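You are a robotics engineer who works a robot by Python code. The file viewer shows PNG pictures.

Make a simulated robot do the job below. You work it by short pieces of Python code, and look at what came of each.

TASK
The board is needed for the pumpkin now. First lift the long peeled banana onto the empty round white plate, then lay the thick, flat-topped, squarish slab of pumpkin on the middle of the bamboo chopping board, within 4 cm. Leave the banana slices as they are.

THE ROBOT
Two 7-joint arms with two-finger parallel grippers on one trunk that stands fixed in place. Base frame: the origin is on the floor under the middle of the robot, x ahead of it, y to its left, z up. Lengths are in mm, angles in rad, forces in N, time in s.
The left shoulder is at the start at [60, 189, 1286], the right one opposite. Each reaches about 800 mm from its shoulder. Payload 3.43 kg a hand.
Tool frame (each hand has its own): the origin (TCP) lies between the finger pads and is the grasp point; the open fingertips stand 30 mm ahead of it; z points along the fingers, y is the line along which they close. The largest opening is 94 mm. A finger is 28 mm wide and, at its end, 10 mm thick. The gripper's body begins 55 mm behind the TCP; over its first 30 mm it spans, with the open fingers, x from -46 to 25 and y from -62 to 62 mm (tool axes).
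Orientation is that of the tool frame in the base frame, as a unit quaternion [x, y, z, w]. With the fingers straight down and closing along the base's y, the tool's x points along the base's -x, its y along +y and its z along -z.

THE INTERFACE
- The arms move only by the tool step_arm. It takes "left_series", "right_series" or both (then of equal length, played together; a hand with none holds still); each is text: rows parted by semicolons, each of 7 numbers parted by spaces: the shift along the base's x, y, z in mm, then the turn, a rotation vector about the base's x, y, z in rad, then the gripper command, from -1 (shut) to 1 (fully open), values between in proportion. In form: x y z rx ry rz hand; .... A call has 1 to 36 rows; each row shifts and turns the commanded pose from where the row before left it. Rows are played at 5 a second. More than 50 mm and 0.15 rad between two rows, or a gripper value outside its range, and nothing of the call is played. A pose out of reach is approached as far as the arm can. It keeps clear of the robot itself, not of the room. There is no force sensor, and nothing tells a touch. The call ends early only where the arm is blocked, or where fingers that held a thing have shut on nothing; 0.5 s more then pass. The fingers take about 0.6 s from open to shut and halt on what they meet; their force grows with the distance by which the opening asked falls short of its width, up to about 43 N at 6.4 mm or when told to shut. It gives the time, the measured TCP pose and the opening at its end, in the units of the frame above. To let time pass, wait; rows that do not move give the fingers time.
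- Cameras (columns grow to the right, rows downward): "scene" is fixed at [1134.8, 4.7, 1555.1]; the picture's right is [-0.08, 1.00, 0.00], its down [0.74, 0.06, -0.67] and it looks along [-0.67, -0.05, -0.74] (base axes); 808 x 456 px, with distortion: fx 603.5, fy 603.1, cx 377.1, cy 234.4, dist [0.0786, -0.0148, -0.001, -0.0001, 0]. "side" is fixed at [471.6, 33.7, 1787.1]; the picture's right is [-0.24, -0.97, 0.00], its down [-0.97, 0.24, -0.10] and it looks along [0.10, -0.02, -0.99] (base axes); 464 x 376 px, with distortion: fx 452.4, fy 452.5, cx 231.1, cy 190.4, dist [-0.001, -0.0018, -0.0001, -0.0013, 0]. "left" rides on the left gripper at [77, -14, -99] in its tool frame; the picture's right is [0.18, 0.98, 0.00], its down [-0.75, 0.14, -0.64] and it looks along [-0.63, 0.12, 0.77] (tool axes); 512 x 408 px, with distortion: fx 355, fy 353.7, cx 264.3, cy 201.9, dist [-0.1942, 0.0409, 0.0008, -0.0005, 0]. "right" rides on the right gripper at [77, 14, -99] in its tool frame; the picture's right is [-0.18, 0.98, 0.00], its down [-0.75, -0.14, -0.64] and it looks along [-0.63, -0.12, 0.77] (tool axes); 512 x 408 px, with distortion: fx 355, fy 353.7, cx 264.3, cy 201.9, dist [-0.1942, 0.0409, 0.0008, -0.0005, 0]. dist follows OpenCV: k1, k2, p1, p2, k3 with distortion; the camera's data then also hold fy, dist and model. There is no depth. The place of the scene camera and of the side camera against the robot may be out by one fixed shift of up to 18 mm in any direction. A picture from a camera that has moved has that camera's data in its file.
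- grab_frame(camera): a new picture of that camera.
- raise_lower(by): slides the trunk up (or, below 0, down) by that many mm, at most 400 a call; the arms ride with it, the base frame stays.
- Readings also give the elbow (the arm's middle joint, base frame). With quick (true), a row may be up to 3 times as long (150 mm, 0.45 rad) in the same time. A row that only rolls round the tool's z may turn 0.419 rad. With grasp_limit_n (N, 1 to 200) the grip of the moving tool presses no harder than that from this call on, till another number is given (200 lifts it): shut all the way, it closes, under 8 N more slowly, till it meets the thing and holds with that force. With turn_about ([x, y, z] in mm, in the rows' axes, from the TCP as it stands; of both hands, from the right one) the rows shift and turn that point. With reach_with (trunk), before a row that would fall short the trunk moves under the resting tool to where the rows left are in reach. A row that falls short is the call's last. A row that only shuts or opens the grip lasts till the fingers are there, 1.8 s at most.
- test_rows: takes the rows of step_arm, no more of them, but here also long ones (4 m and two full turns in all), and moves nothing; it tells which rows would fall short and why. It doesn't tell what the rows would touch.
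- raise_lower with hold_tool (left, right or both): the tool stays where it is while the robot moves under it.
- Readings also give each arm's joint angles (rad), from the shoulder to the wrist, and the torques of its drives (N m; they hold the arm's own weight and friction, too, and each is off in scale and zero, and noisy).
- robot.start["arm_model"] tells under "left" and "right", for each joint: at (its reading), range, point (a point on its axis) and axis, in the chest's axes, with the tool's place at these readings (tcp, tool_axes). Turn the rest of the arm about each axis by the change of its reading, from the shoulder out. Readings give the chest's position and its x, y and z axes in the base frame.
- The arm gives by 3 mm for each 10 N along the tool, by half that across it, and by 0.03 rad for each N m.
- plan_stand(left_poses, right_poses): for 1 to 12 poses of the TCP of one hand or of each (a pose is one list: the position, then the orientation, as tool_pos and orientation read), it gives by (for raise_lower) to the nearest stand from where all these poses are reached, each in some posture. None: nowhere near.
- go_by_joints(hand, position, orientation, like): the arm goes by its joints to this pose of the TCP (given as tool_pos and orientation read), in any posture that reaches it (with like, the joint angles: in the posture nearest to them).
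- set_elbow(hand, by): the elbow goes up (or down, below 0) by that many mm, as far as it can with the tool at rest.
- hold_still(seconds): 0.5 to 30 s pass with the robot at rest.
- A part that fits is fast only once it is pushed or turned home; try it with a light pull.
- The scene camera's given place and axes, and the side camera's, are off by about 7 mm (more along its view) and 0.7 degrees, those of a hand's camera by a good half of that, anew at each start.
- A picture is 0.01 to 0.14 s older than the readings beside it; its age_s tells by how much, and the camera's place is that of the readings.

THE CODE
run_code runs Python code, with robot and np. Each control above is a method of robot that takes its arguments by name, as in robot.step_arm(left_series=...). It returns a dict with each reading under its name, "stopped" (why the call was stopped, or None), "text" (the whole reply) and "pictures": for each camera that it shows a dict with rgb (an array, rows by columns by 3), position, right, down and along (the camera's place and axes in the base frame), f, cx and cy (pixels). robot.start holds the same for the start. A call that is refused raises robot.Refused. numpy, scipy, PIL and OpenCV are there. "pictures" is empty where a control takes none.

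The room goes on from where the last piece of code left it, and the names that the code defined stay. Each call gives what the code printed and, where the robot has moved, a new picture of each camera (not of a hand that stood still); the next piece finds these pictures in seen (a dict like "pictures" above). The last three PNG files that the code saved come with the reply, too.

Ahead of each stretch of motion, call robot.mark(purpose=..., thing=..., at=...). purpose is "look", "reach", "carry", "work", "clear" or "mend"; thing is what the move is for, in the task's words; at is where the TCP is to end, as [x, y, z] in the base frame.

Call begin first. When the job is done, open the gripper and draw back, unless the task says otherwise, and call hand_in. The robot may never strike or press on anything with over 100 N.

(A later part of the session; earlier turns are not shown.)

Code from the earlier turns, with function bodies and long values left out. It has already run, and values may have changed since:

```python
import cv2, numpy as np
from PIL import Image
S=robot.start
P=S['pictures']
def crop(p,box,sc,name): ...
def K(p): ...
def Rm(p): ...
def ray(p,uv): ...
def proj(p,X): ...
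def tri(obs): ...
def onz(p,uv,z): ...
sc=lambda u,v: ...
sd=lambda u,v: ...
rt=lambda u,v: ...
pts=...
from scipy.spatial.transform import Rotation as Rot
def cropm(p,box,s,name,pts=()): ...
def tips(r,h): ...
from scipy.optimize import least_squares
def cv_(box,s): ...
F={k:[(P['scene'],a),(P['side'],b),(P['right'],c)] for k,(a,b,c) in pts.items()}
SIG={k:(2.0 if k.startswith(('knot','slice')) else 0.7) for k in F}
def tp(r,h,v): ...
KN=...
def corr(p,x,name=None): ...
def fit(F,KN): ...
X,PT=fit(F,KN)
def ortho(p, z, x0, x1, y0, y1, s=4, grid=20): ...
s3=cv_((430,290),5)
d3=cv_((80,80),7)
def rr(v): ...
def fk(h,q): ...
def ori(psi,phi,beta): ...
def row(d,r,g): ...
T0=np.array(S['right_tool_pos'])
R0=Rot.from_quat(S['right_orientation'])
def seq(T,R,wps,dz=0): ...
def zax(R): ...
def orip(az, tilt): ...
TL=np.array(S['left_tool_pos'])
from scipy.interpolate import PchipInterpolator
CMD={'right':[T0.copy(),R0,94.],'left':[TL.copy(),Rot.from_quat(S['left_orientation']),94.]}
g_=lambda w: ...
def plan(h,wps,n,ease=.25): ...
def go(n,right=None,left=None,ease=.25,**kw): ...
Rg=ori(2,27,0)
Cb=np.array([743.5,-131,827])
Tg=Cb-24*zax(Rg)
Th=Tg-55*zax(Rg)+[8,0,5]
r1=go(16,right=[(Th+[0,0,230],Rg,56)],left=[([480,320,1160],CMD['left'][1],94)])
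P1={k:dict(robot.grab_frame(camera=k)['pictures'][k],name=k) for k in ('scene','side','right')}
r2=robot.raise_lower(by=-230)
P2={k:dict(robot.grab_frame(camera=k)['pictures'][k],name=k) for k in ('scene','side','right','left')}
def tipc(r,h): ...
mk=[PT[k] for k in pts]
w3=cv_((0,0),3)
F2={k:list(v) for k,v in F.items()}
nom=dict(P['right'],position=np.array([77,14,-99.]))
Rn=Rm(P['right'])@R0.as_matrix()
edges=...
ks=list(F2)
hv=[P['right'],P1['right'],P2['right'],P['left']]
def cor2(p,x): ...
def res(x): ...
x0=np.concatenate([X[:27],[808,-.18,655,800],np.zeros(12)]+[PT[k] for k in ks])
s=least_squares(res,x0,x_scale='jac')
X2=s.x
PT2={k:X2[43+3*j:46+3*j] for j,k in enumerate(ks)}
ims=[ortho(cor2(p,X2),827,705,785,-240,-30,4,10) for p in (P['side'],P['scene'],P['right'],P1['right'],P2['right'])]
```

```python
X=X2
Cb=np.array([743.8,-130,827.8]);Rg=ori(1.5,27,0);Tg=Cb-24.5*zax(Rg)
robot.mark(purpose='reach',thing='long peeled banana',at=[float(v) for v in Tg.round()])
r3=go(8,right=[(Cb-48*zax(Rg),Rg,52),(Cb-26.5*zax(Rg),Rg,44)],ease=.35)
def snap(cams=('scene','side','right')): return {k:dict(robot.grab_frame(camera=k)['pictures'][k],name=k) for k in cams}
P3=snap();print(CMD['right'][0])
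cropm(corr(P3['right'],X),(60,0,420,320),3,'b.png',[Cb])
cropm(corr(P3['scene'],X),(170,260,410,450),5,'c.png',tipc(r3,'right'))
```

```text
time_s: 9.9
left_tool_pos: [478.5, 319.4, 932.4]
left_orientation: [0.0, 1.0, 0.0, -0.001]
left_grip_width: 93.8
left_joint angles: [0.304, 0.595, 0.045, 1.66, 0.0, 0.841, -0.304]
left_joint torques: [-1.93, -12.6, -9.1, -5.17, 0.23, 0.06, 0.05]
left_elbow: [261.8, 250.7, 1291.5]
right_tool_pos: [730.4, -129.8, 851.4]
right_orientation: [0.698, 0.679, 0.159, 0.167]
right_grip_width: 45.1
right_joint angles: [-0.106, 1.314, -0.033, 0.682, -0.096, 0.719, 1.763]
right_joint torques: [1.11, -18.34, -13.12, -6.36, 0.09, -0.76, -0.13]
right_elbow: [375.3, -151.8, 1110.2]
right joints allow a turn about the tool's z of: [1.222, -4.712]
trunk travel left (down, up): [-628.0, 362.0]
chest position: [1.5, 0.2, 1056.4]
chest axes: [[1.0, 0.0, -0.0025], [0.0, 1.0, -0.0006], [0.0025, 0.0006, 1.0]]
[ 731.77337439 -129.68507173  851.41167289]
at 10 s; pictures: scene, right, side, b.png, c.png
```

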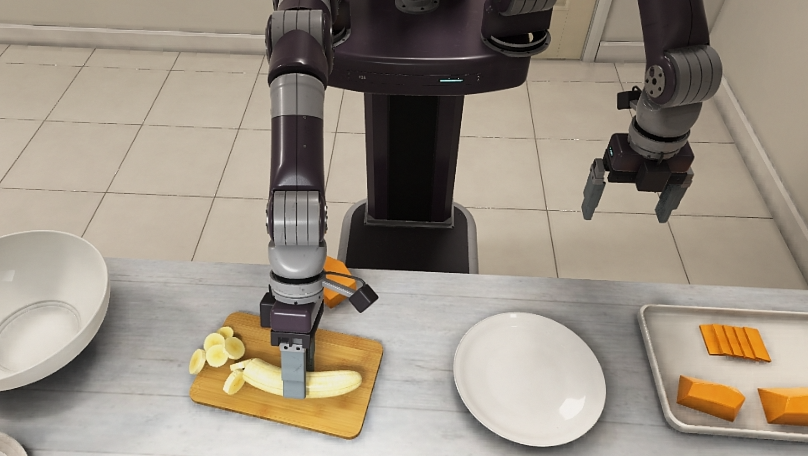

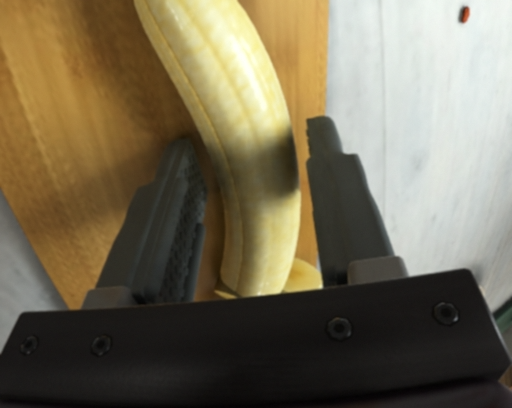

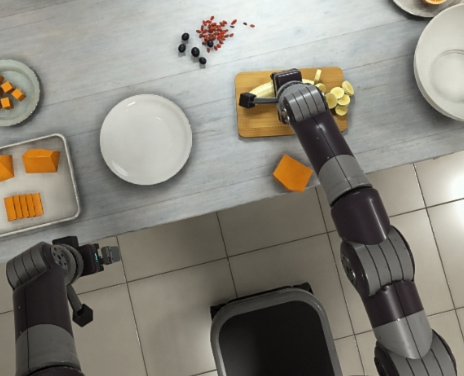

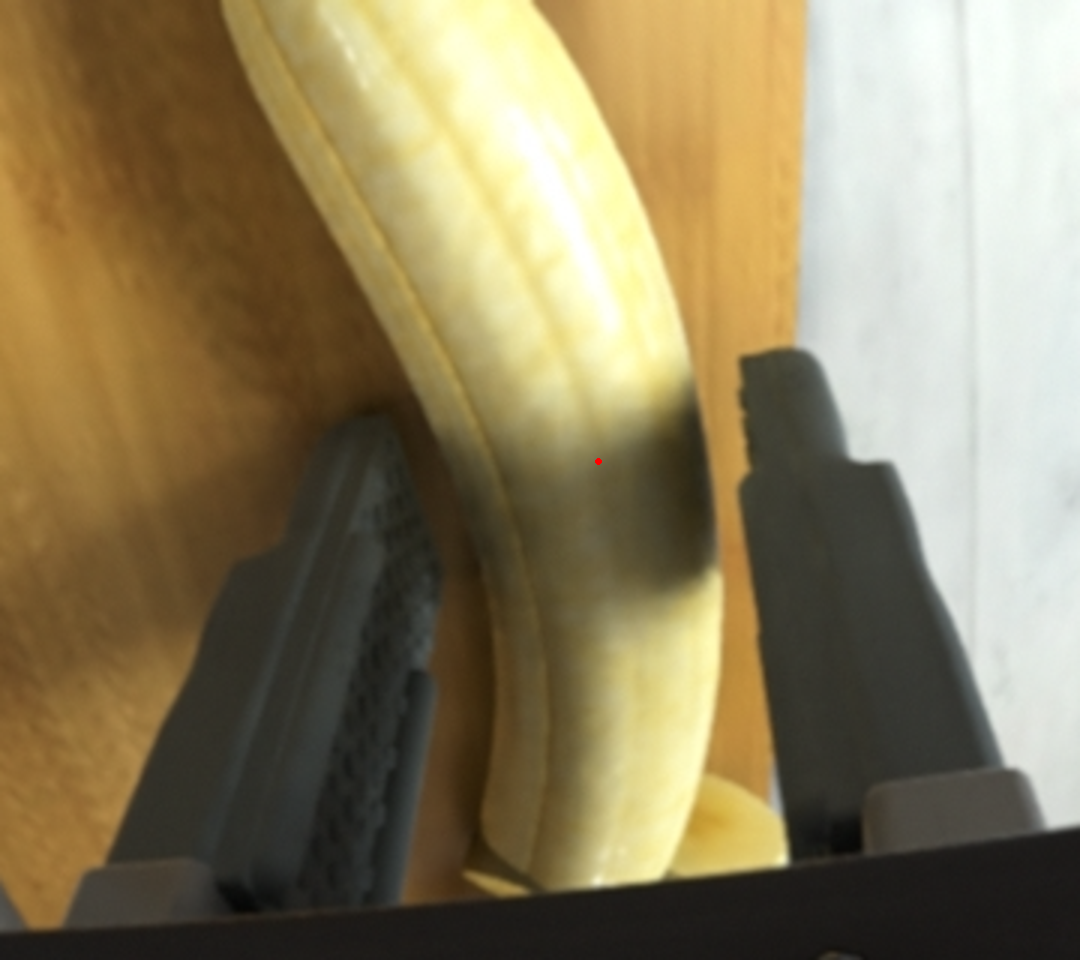

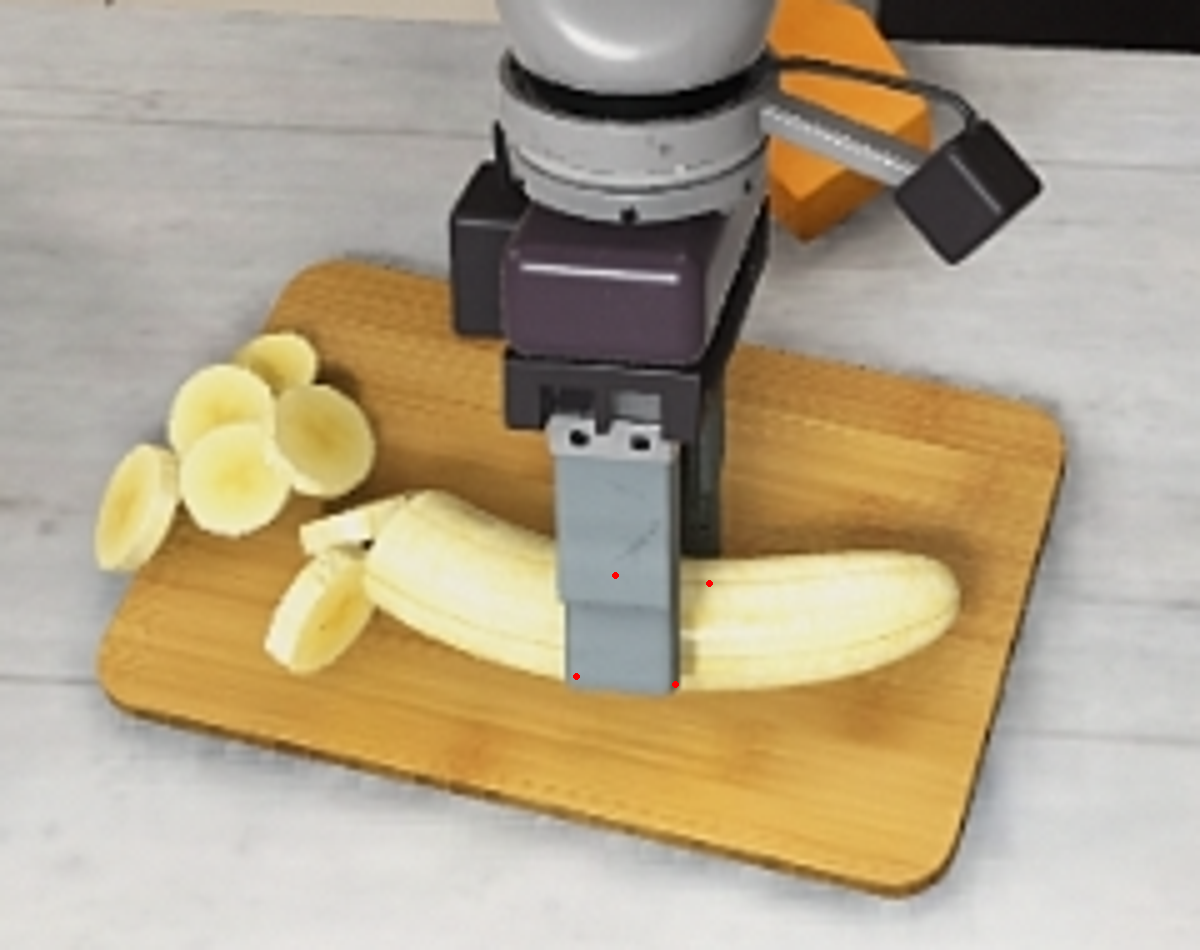

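```python
d=2.5*zax(Rg)+0.7*Rg.as_matrix()[:,1]
r4=robot.step_arm(right_series=row(d,[0,0,0],g_(40))+'; '+row([0,0,0],[0,0,0],-1),grasp_limit_n=10)
CMD['right'][0]=CMD['right'][0]+d;CMD['right'][2]=0
print(r4['text'])
P4=snap()
cropm(corr(P4['right'],X),(60,0,420,320),3,'b.png',[Cb])
cropm(corr(P4['scene'],X),(170,260,410,450),5,'c.png')
```

```text
time_s: 11.5
left_tool_pos: [478.6, 319.4, 932.3]
left_orientation: [0.0, 1.0, 0.0, -0.001]
left_grip_width: 93.8
left_joint angles: [0.304, 0.595, 0.045, 1.66, 0.0, 0.841, -0.304]
left_joint torques: [-2.02, -13.09, -8.58, -5.26, 0.23, -0.02, 0.03]
left_elbow: [261.8, 250.7, 1291.5]
right_tool_pos: [731.9, -129.5, 849.3]
right_orientation: [0.697, 0.679, 0.159, 0.168]
right_grip_width: 32.6
right_joint angles: [-0.106, 1.337, -0.044, 0.656, -0.098, 0.731, 1.761]
right_joint torques: [1.18, -18.25, -13.39, -6.46, 0.12, -0.76, -0.07]
right_elbow: [376.5, -155.5, 1101.9]
right joints allow a turn about the tool's z of: [1.222, -4.712]
trunk travel left (down, up): [-628.0, 362.0]
chest position: [1.5, 0.2, 1056.4]
chest axes: [[1.0, 0.0, -0.0026], [0.0, 1.0, -0.0006], [0.0026, 0.0006, 1.0]]
at 11 s; pictures: scene, right, side, b.png, c.png
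```

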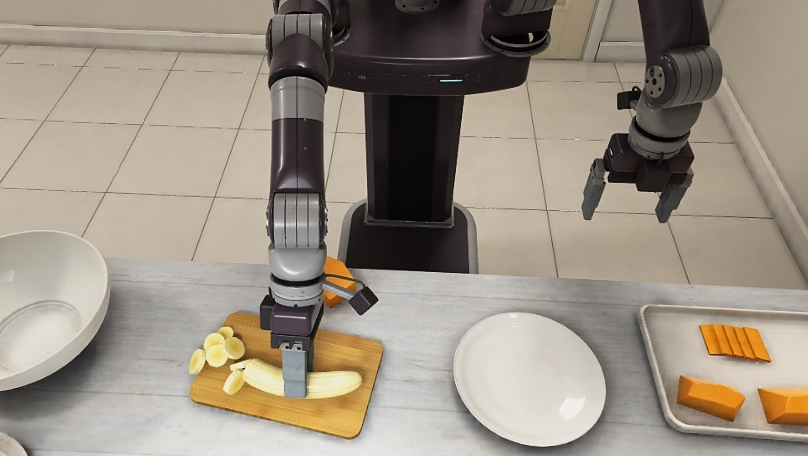

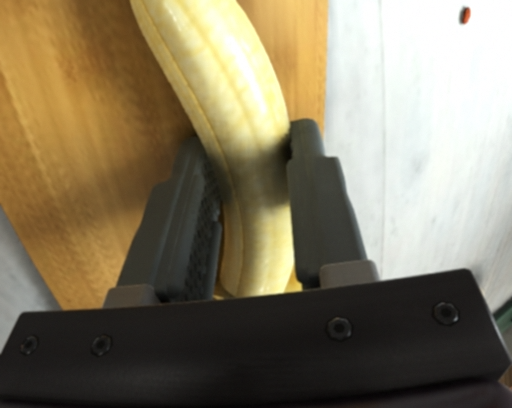

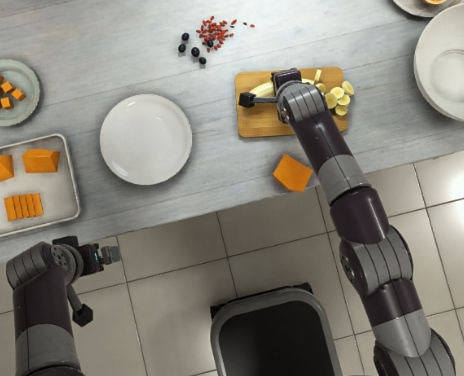

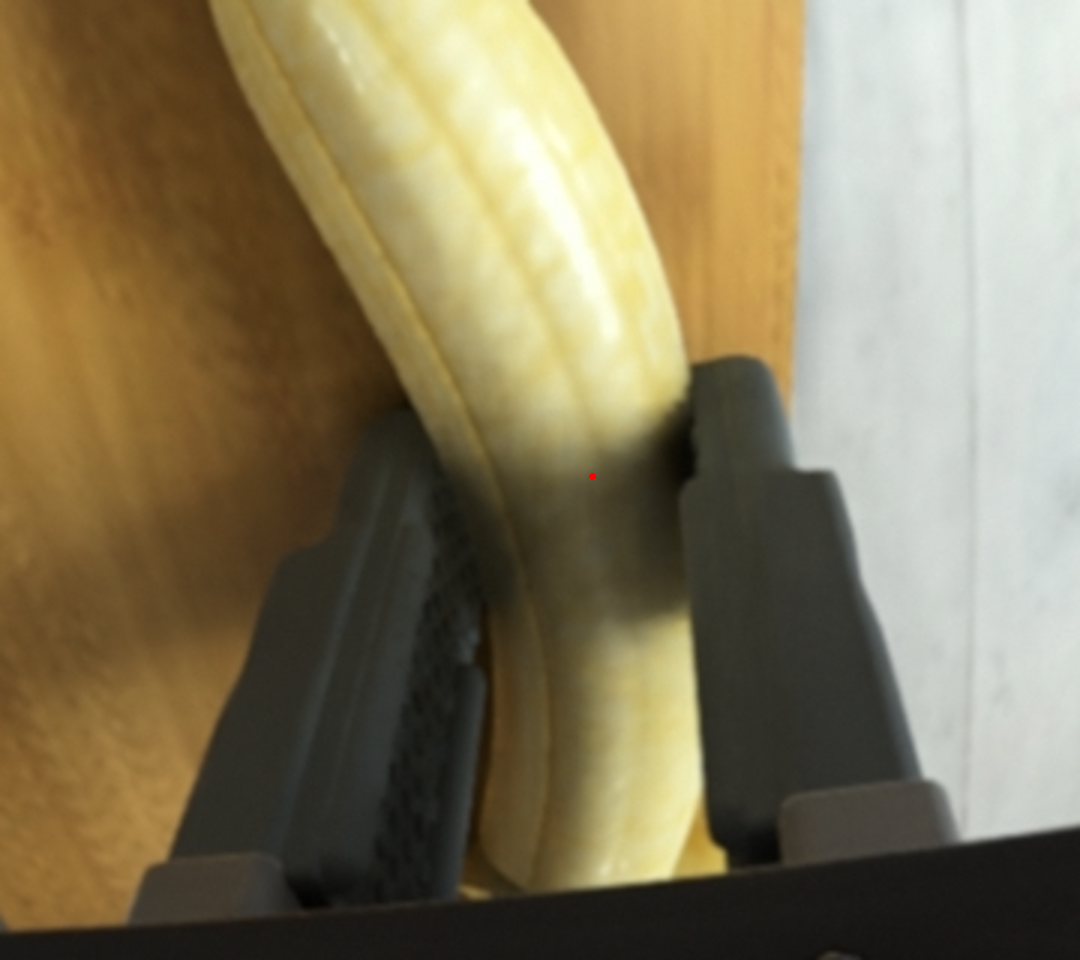

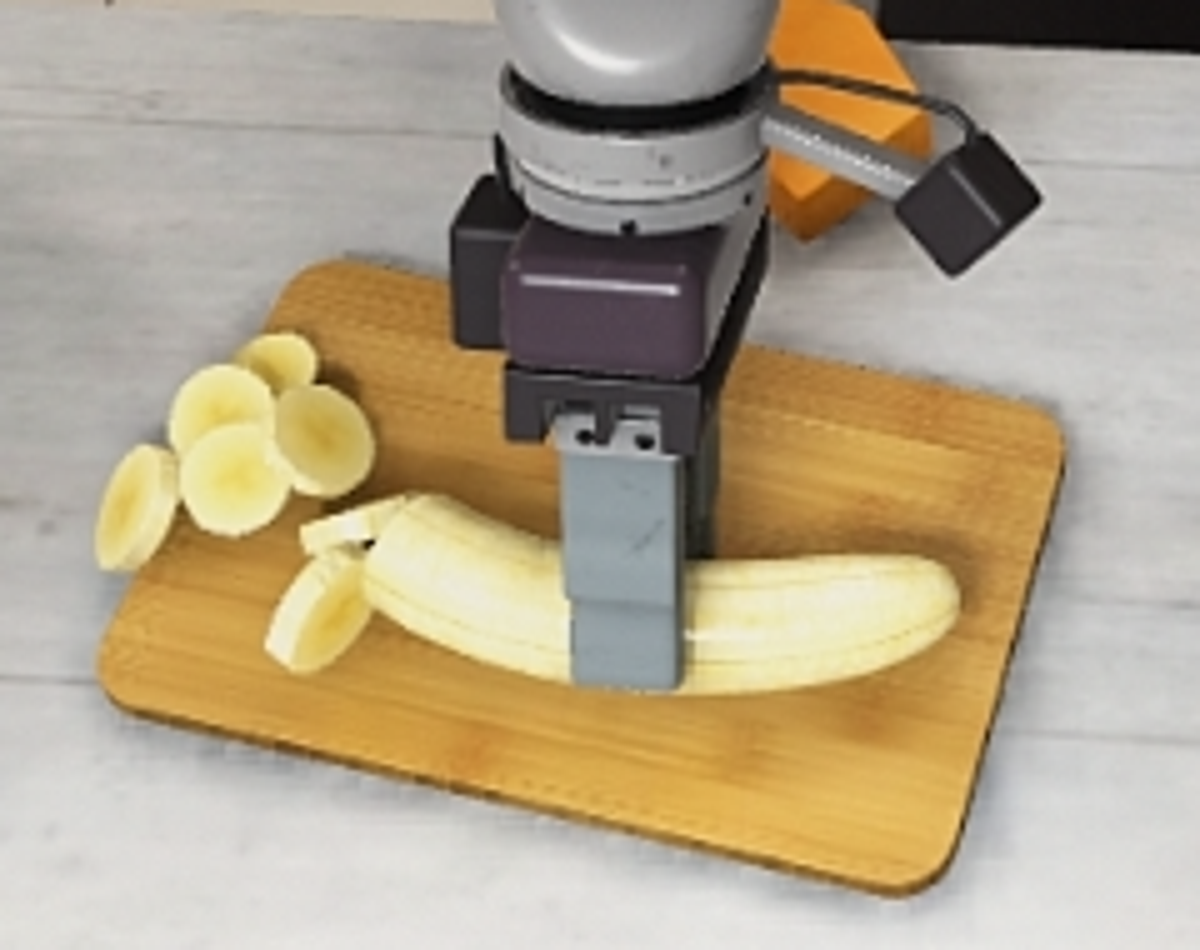

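```python
Tg=CMD['right'][0].copy()
Rp=ori(-29,40,0);Tp=np.array([698,173,828])-24*zax(Rp)
robot.mark(purpose='carry',thing='long peeled banana',at=[float(v) for v in Tp.round()])
r5=go(7,right=[(Tg+[0,10,8],Rg,0),(Tg+[-6,35,45],Rg,0)],ease=.4)
P5=snap()
cropm(corr(P5['right'],X),(60,0,420,320),3,'b.png')
cropm(corr(P5['scene'],X),(170,260,410,450),5,'c.png')
```

```text
time_s: 13.2
left_tool_pos: [479.4, 320.4, 931.4]
left_orientation: [0.0, 1.0, 0.0, -0.001]
left_grip_width: 93.8
left_joint angles: [0.304, 0.595, 0.045, 1.658, 0.0, 0.841, -0.304]
left_joint torques: [-1.83, -12.95, -8.63, -5.04, 0.24, -0.06, 0.03]
left_elbow: [261.8, 250.7, 1291.5]
right_tool_pos: [728.6, -94.3, 895.4]
right_orientation: [0.697, 0.679, 0.159, 0.168]
right_grip_width: 32.3
right_joint angles: [-0.169, 1.255, -0.058, 0.688, -0.129, 0.801, 1.834]
right_joint torques: [1.77, -18.51, -13.57, -7.1, 0.1, -0.82, -0.17]
right_elbow: [365.3, -137.1, 1128.6]
right joints allow a turn about the tool's z of: [1.047, -4.712]
trunk travel left (down, up): [-628.0, 362.0]
chest position: [1.7, 0.3, 1056.4]
chest axes: [[1.0, 0.0, -0.0028], [0.0, 1.0, -0.0006], [0.0028, 0.0006, 1.0]]
at 13 s; pictures: scene, right, side, b.png, c.png
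```

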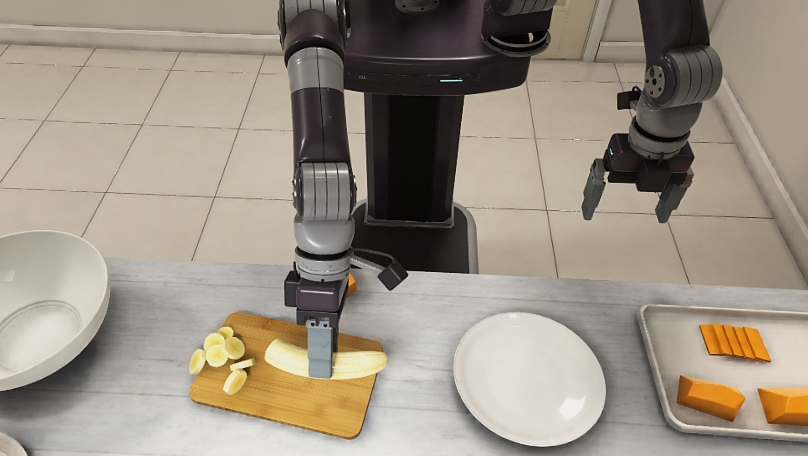

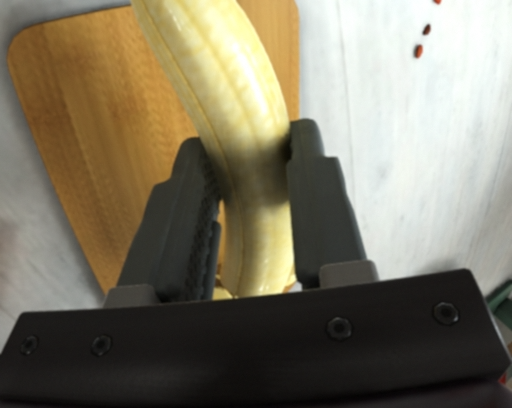

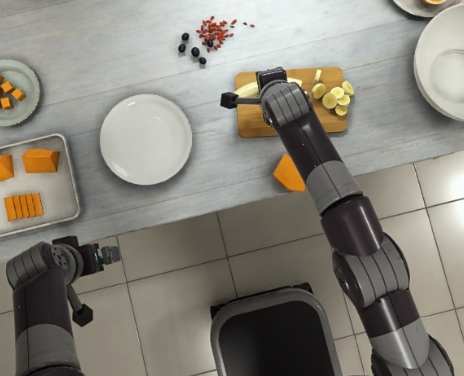

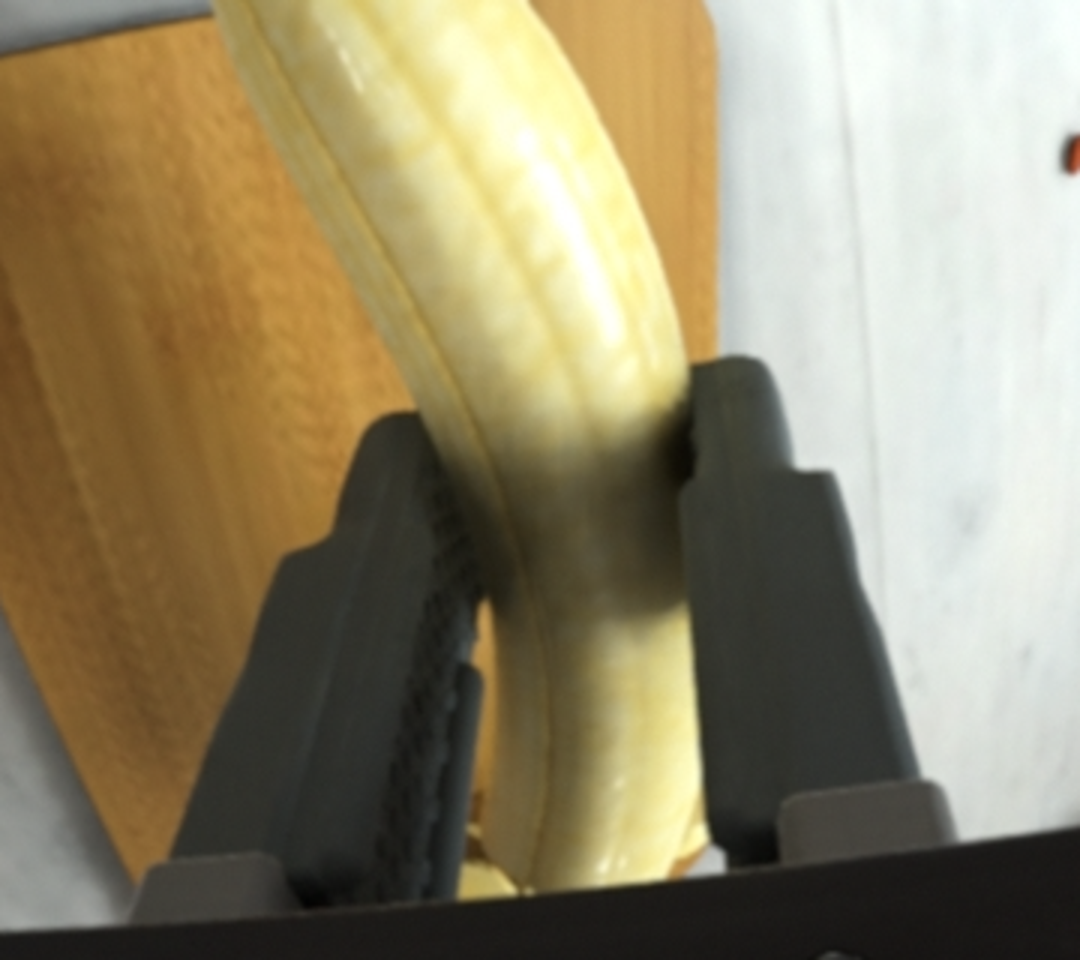

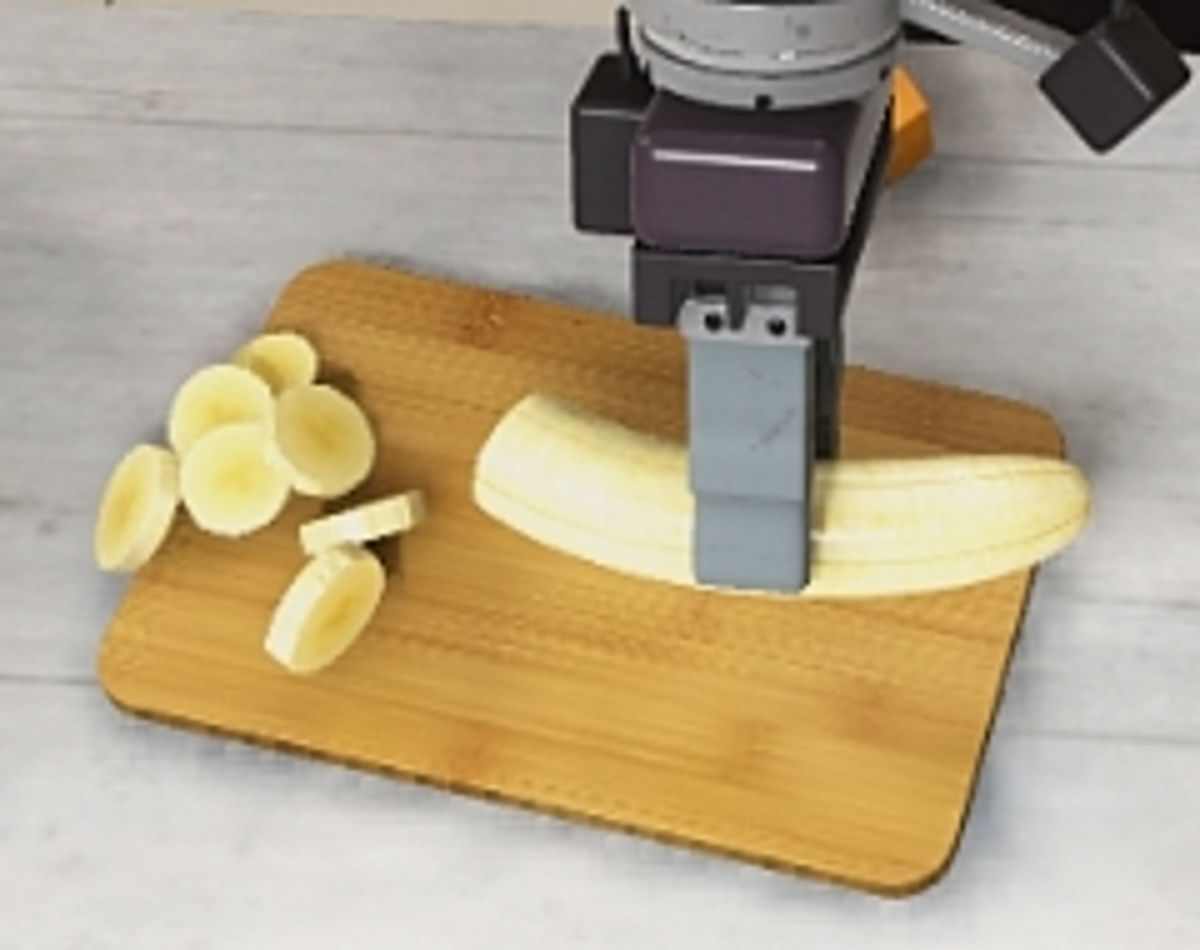

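```python
C={k:corr(P[k],X) for k in P}
s=least_squares(rr,[680,170,820,100]);PL=s.x;print('plate',PL)
sp=tri([(C['scene'],s3(638,688)),(C['side'],d3(318,234))]);print('speck',sp,np.linalg.norm(sp[0][:2]-PL[:2]))
u=np.array([np.cos(np.radians(29.5)),np.sin(np.radians(29.5)),0])
Cp=np.array([PL[0],PL[1],829.5])-5*u
Rp=ori(-29,40.5,0);Tp=Cp-24*zax(Rp)
print(Tp,np.linalg.norm(Tp-205*zax(Rp)-[59,-189,1056]))
Rm_=ori(-15,33,0)
robot.mark(purpose='carry',thing='long peeled banana',at=[float(v) for v in Tp.round()])
r6=go(14,right=[([703,50,892],Rm_,0),(Tp+[-2,-3,22],Rp,0)],ease=.35)
P6=snap()
cropm(corr(P6['side'],X),(80,80,210,220),7,'b.png')
cropm(corr(P6['scene'],X),(430,260,630,456),5,'c.png')
```

```text
plate [703.14089803 175.28408565 819.49360865  99.6704198 ]
speck (array([771.9, 206.9, 809.8]), [0.8, 0.8]) 75.67945654877757
[685.15663807 165.26535997 847.74974317] 588.6310028038782
time_s: 16.5
left_tool_pos: [479.3, 320.7, 931.4]
left_orientation: [0.0, 1.0, 0.0, -0.001]
left_grip_width: 93.8
left_joint angles: [0.302, 0.595, 0.045, 1.658, 0.0, 0.841, -0.304]
left_joint torques: [-1.9, -12.5, -8.52, -5.46, 0.24, 0.01, 0.06]
left_elbow: [261.8, 250.7, 1291.5]
right_tool_pos: [681.7, 162.1, 870.3]
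right_orientation: [0.478, 0.808, 0.296, 0.174]
right_grip_width: 32.3
right_joint angles: [-0.517, 1.316, 0.003, 0.651, -0.014, 0.464, 1.597]
right_joint torques: [1.23, -19.4, -14.32, -6.79, 0.1, -1.07, -0.01]
right_elbow: [337.5, -35.8, 1100.3]
right joints allow a turn about the tool's z of: [1.396, -4.538]
trunk travel left (down, up): [-628.0, 362.0]
chest position: [2.6, 1.7, 1055.5]
chest axes: [[1.0, 0.0, -0.0025], [0.0, 1.0, -0.0013], [0.0025, 0.0013, 1.0]]
at 16 s; pictures: scene, right, side, b.png, c.png
```

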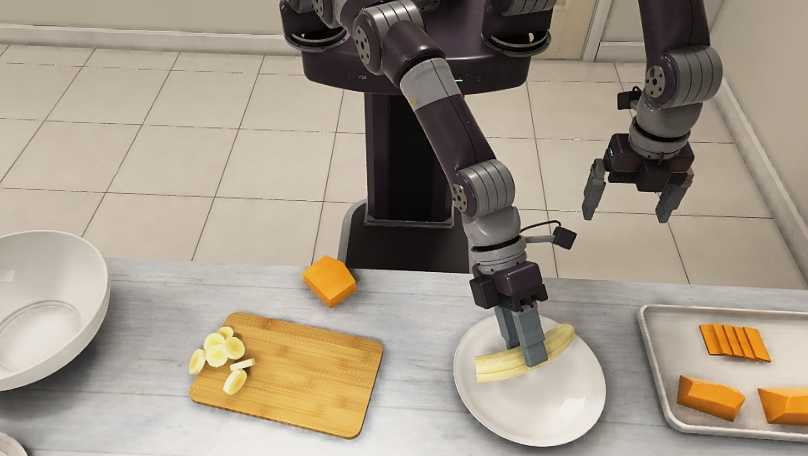

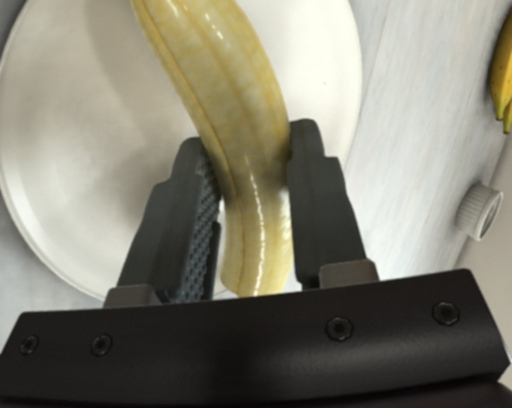

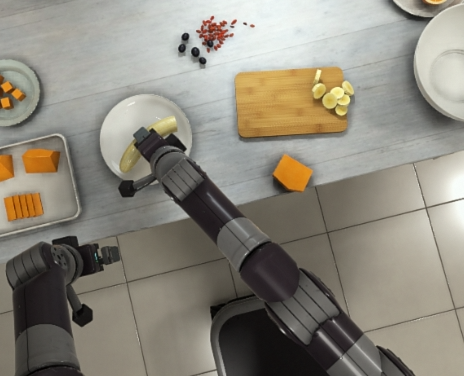

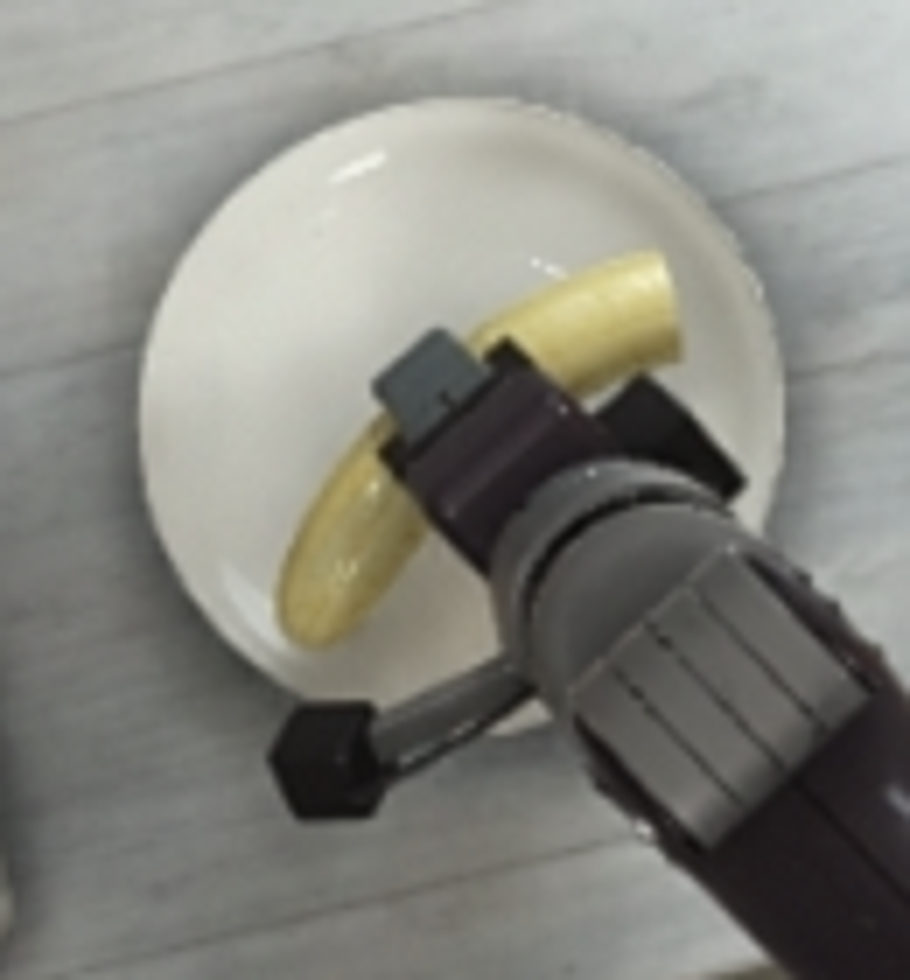

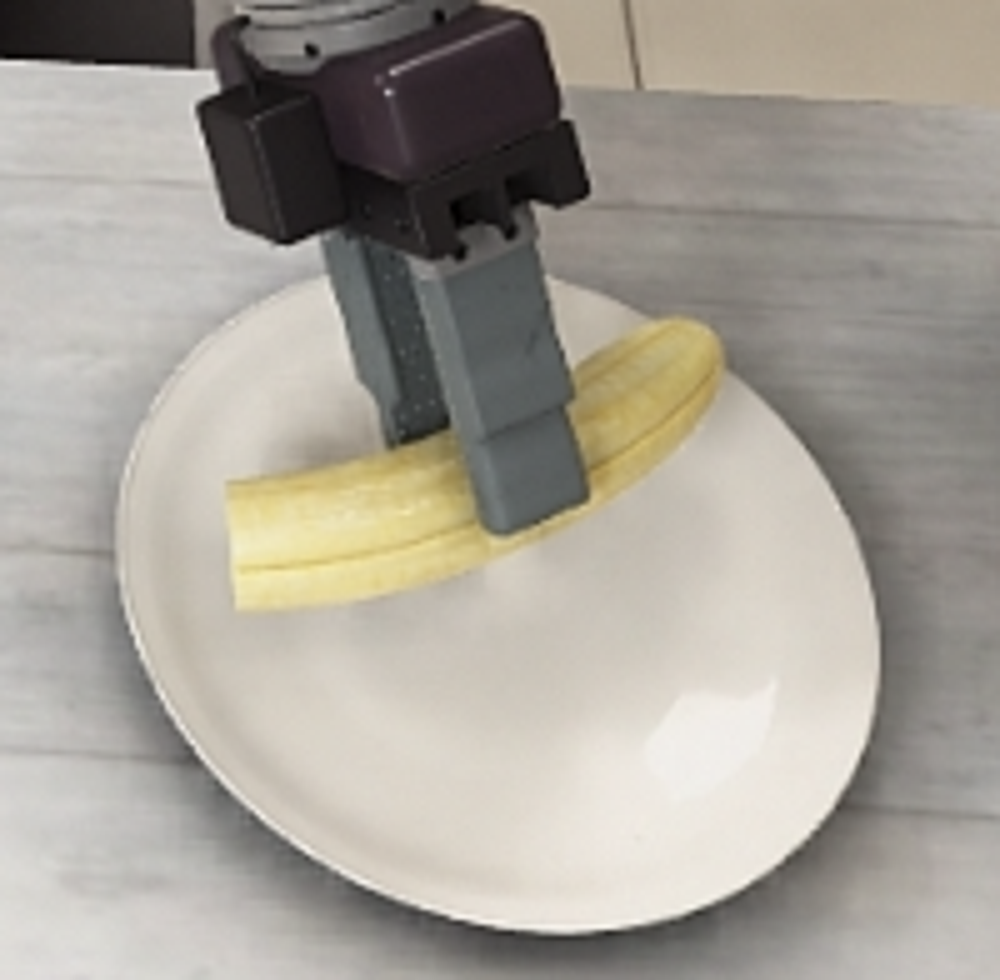

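```python
r7=go(5,right=[(Tp+[0.5,0,-.5],Rp,0)],ease=.4)
P7=snap()
cropm(corr(P7['right'],X),(60,0,420,320),3,'b.png')
cropm(corr(P7['scene'],X),(430,260,630,456),5,'c.png')
```

```text
time_s: 17.9
left_tool_pos: [479.3, 320.7, 931.4]
left_orientation: [0.0, 1.0, -0.001, -0.001]
left_grip_width: 93.8
left_joint angles: [0.302, 0.595, 0.045, 1.658, 0.0, 0.841, -0.304]
left_joint torques: [-2.31, -12.74, -8.52, -5.01, 0.23, -0.01, 0.05]
left_elbow: [261.8, 250.7, 1291.5]
right_tool_pos: [685.1, 165.9, 847.8]
right_orientation: [0.478, 0.808, 0.298, 0.174]
right_grip_width: 32.3
right_joint angles: [-0.518, 1.401, -0.017, 0.581, -0.017, 0.469, 1.6]
right_joint torques: [0.88, -19.4, -13.51, -6.88, 0.15, -1.15, -0.09]
right_elbow: [336.1, -31.0, 1079.4]
right joints allow a turn about the tool's z of: [1.396, -4.538]
trunk travel left (down, up): [-628.0, 362.0]
chest position: [2.6, 1.8, 1055.5]
chest axes: [[1.0, 0.0, -0.0026], [0.0, 1.0, -0.0013], [0.0026, 0.0013, 1.0]]
at 18 s; pictures: scene, right, side, b.png, c.png
```

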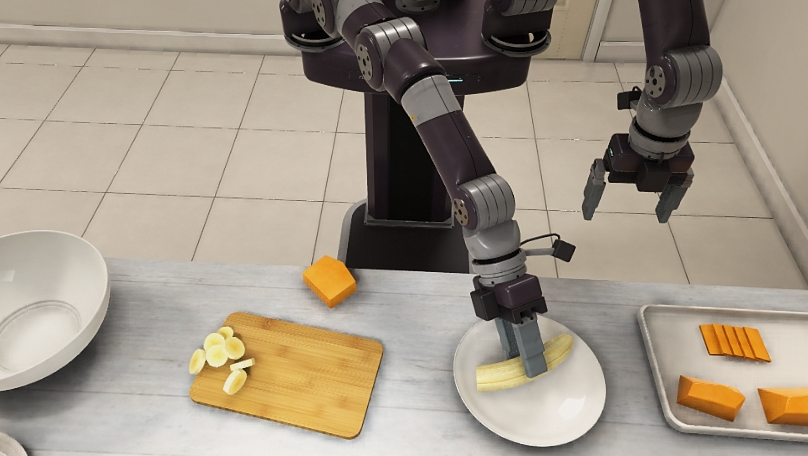

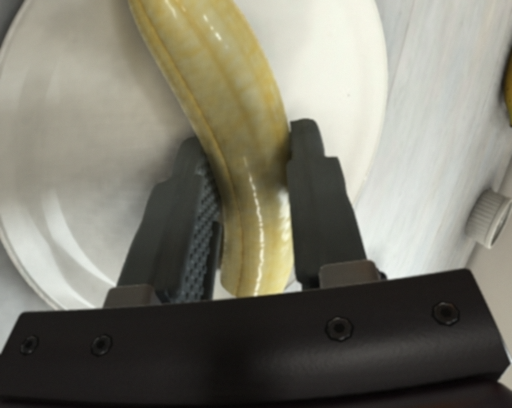

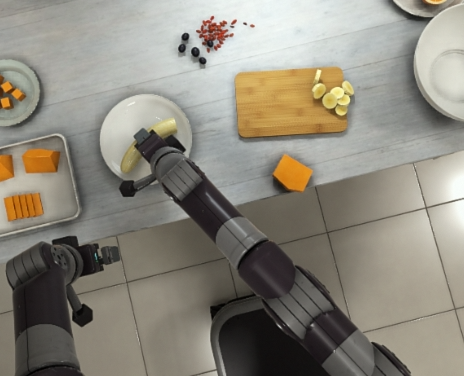

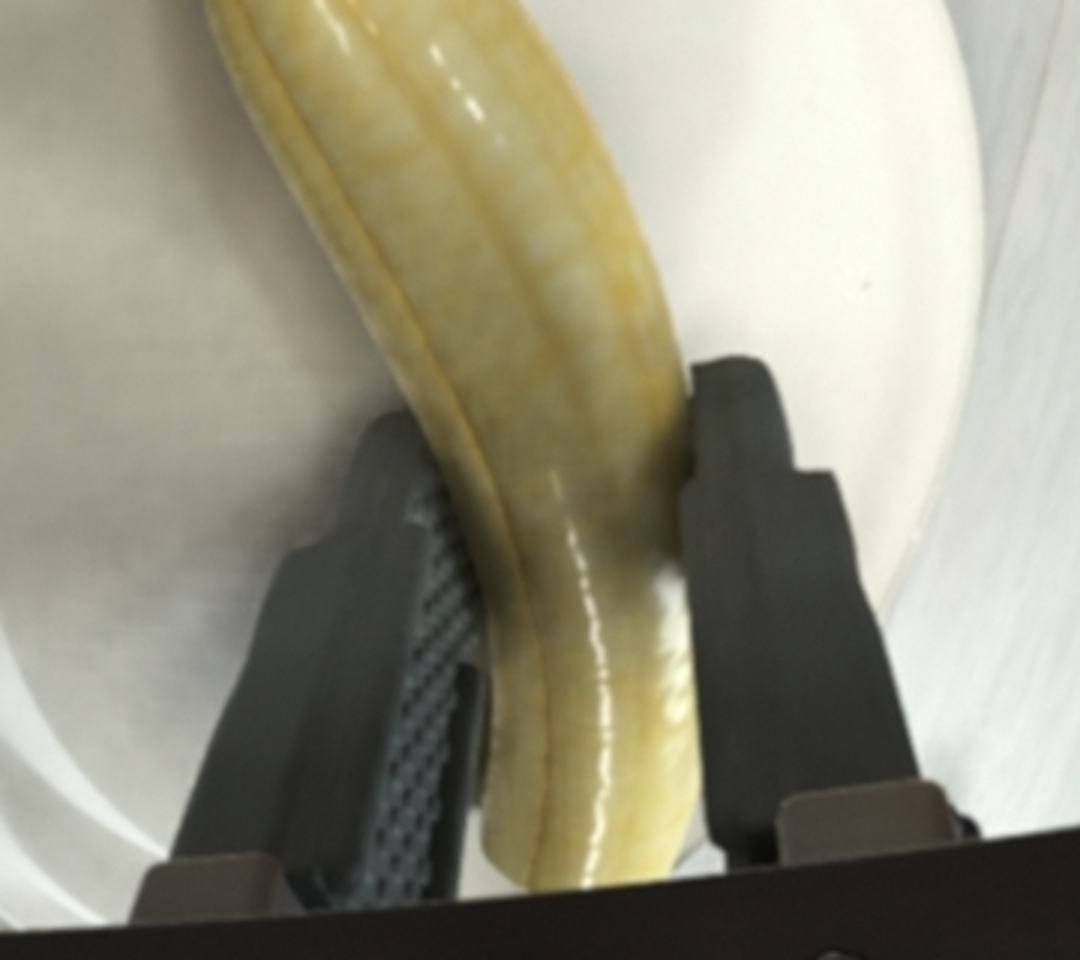

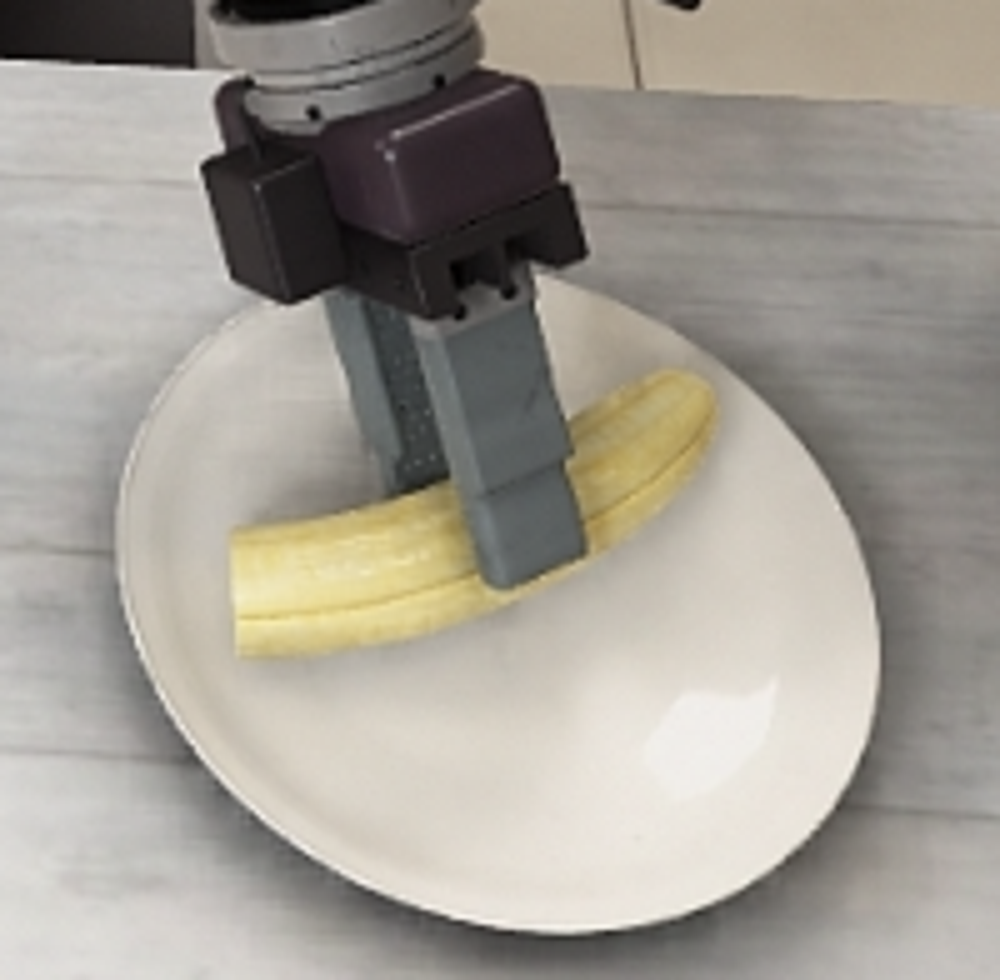

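```python
T=CMD['right'][0].copy();Tr=T-50*zax(Rp)+[0,0,14]
robot.mark(purpose='clear',thing='long peeled banana',at=[float(v) for v in Tr.round()])
CMD['right'][2]=42
rows,e,_=plan('right',[(T-16*zax(Rp),Rp,50),(Tr,Rp,60)],6,.4)
r8=robot.step_arm(right_series=row([0,0,0],[0,0,0],g_(42))+'; '+rows);CMD['right']=e;print(r8['text'])
P8=snap()
cropm(corr(P8['scene'],X),(430,260,630,456),5,'c.png')
ims=[ortho(corr(P8['side'],X),810,490,820,-310,0,3),ortho(corr(P8['side'],X),826,490,820,-310,0,3)]
ims[0].save('a.png');ims[1].save('b.png')
```

```text
time_s: 19.9
left_tool_pos: [479.3, 320.7, 931.4]
left_orientation: [0.0, 1.0, -0.001, -0.001]
left_grip_width: 93.8
left_joint angles: [0.304, 0.597, 0.045, 1.658, 0.0, 0.841, -0.304]
left_joint torques: [-1.95, -13.17, -9.02, -5.21, 0.23, -0.04, 0.07]
left_elbow: [262.3, 251.9, 1292.9]
right_tool_pos: [655.3, 150.1, 899.3]
right_orientation: [0.477, 0.808, 0.298, 0.177]
right_grip_width: 58.3
right_joint angles: [-0.52, 1.051, 0.133, 0.913, -0.033, 0.335, 1.614]
right_joint torques: [1.23, -17.16, -13.36, -6.48, 0.19, -0.88, -0.09]
right_elbow: [320.0, -40.1, 1162.2]
right joints allow a turn about the tool's z of: [1.396, -4.538]
trunk travel left (down, up): [-628.0, 362.0]
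chest position: [2.3, 1.7, 1055.5]
chest axes: [[1.0, 0.0, -0.0023], [0.0, 1.0, -0.0013], [0.0023, 0.0013, 1.0]]
at 20 s; pictures: scene, right, side, c.png, a.png, b.png
```

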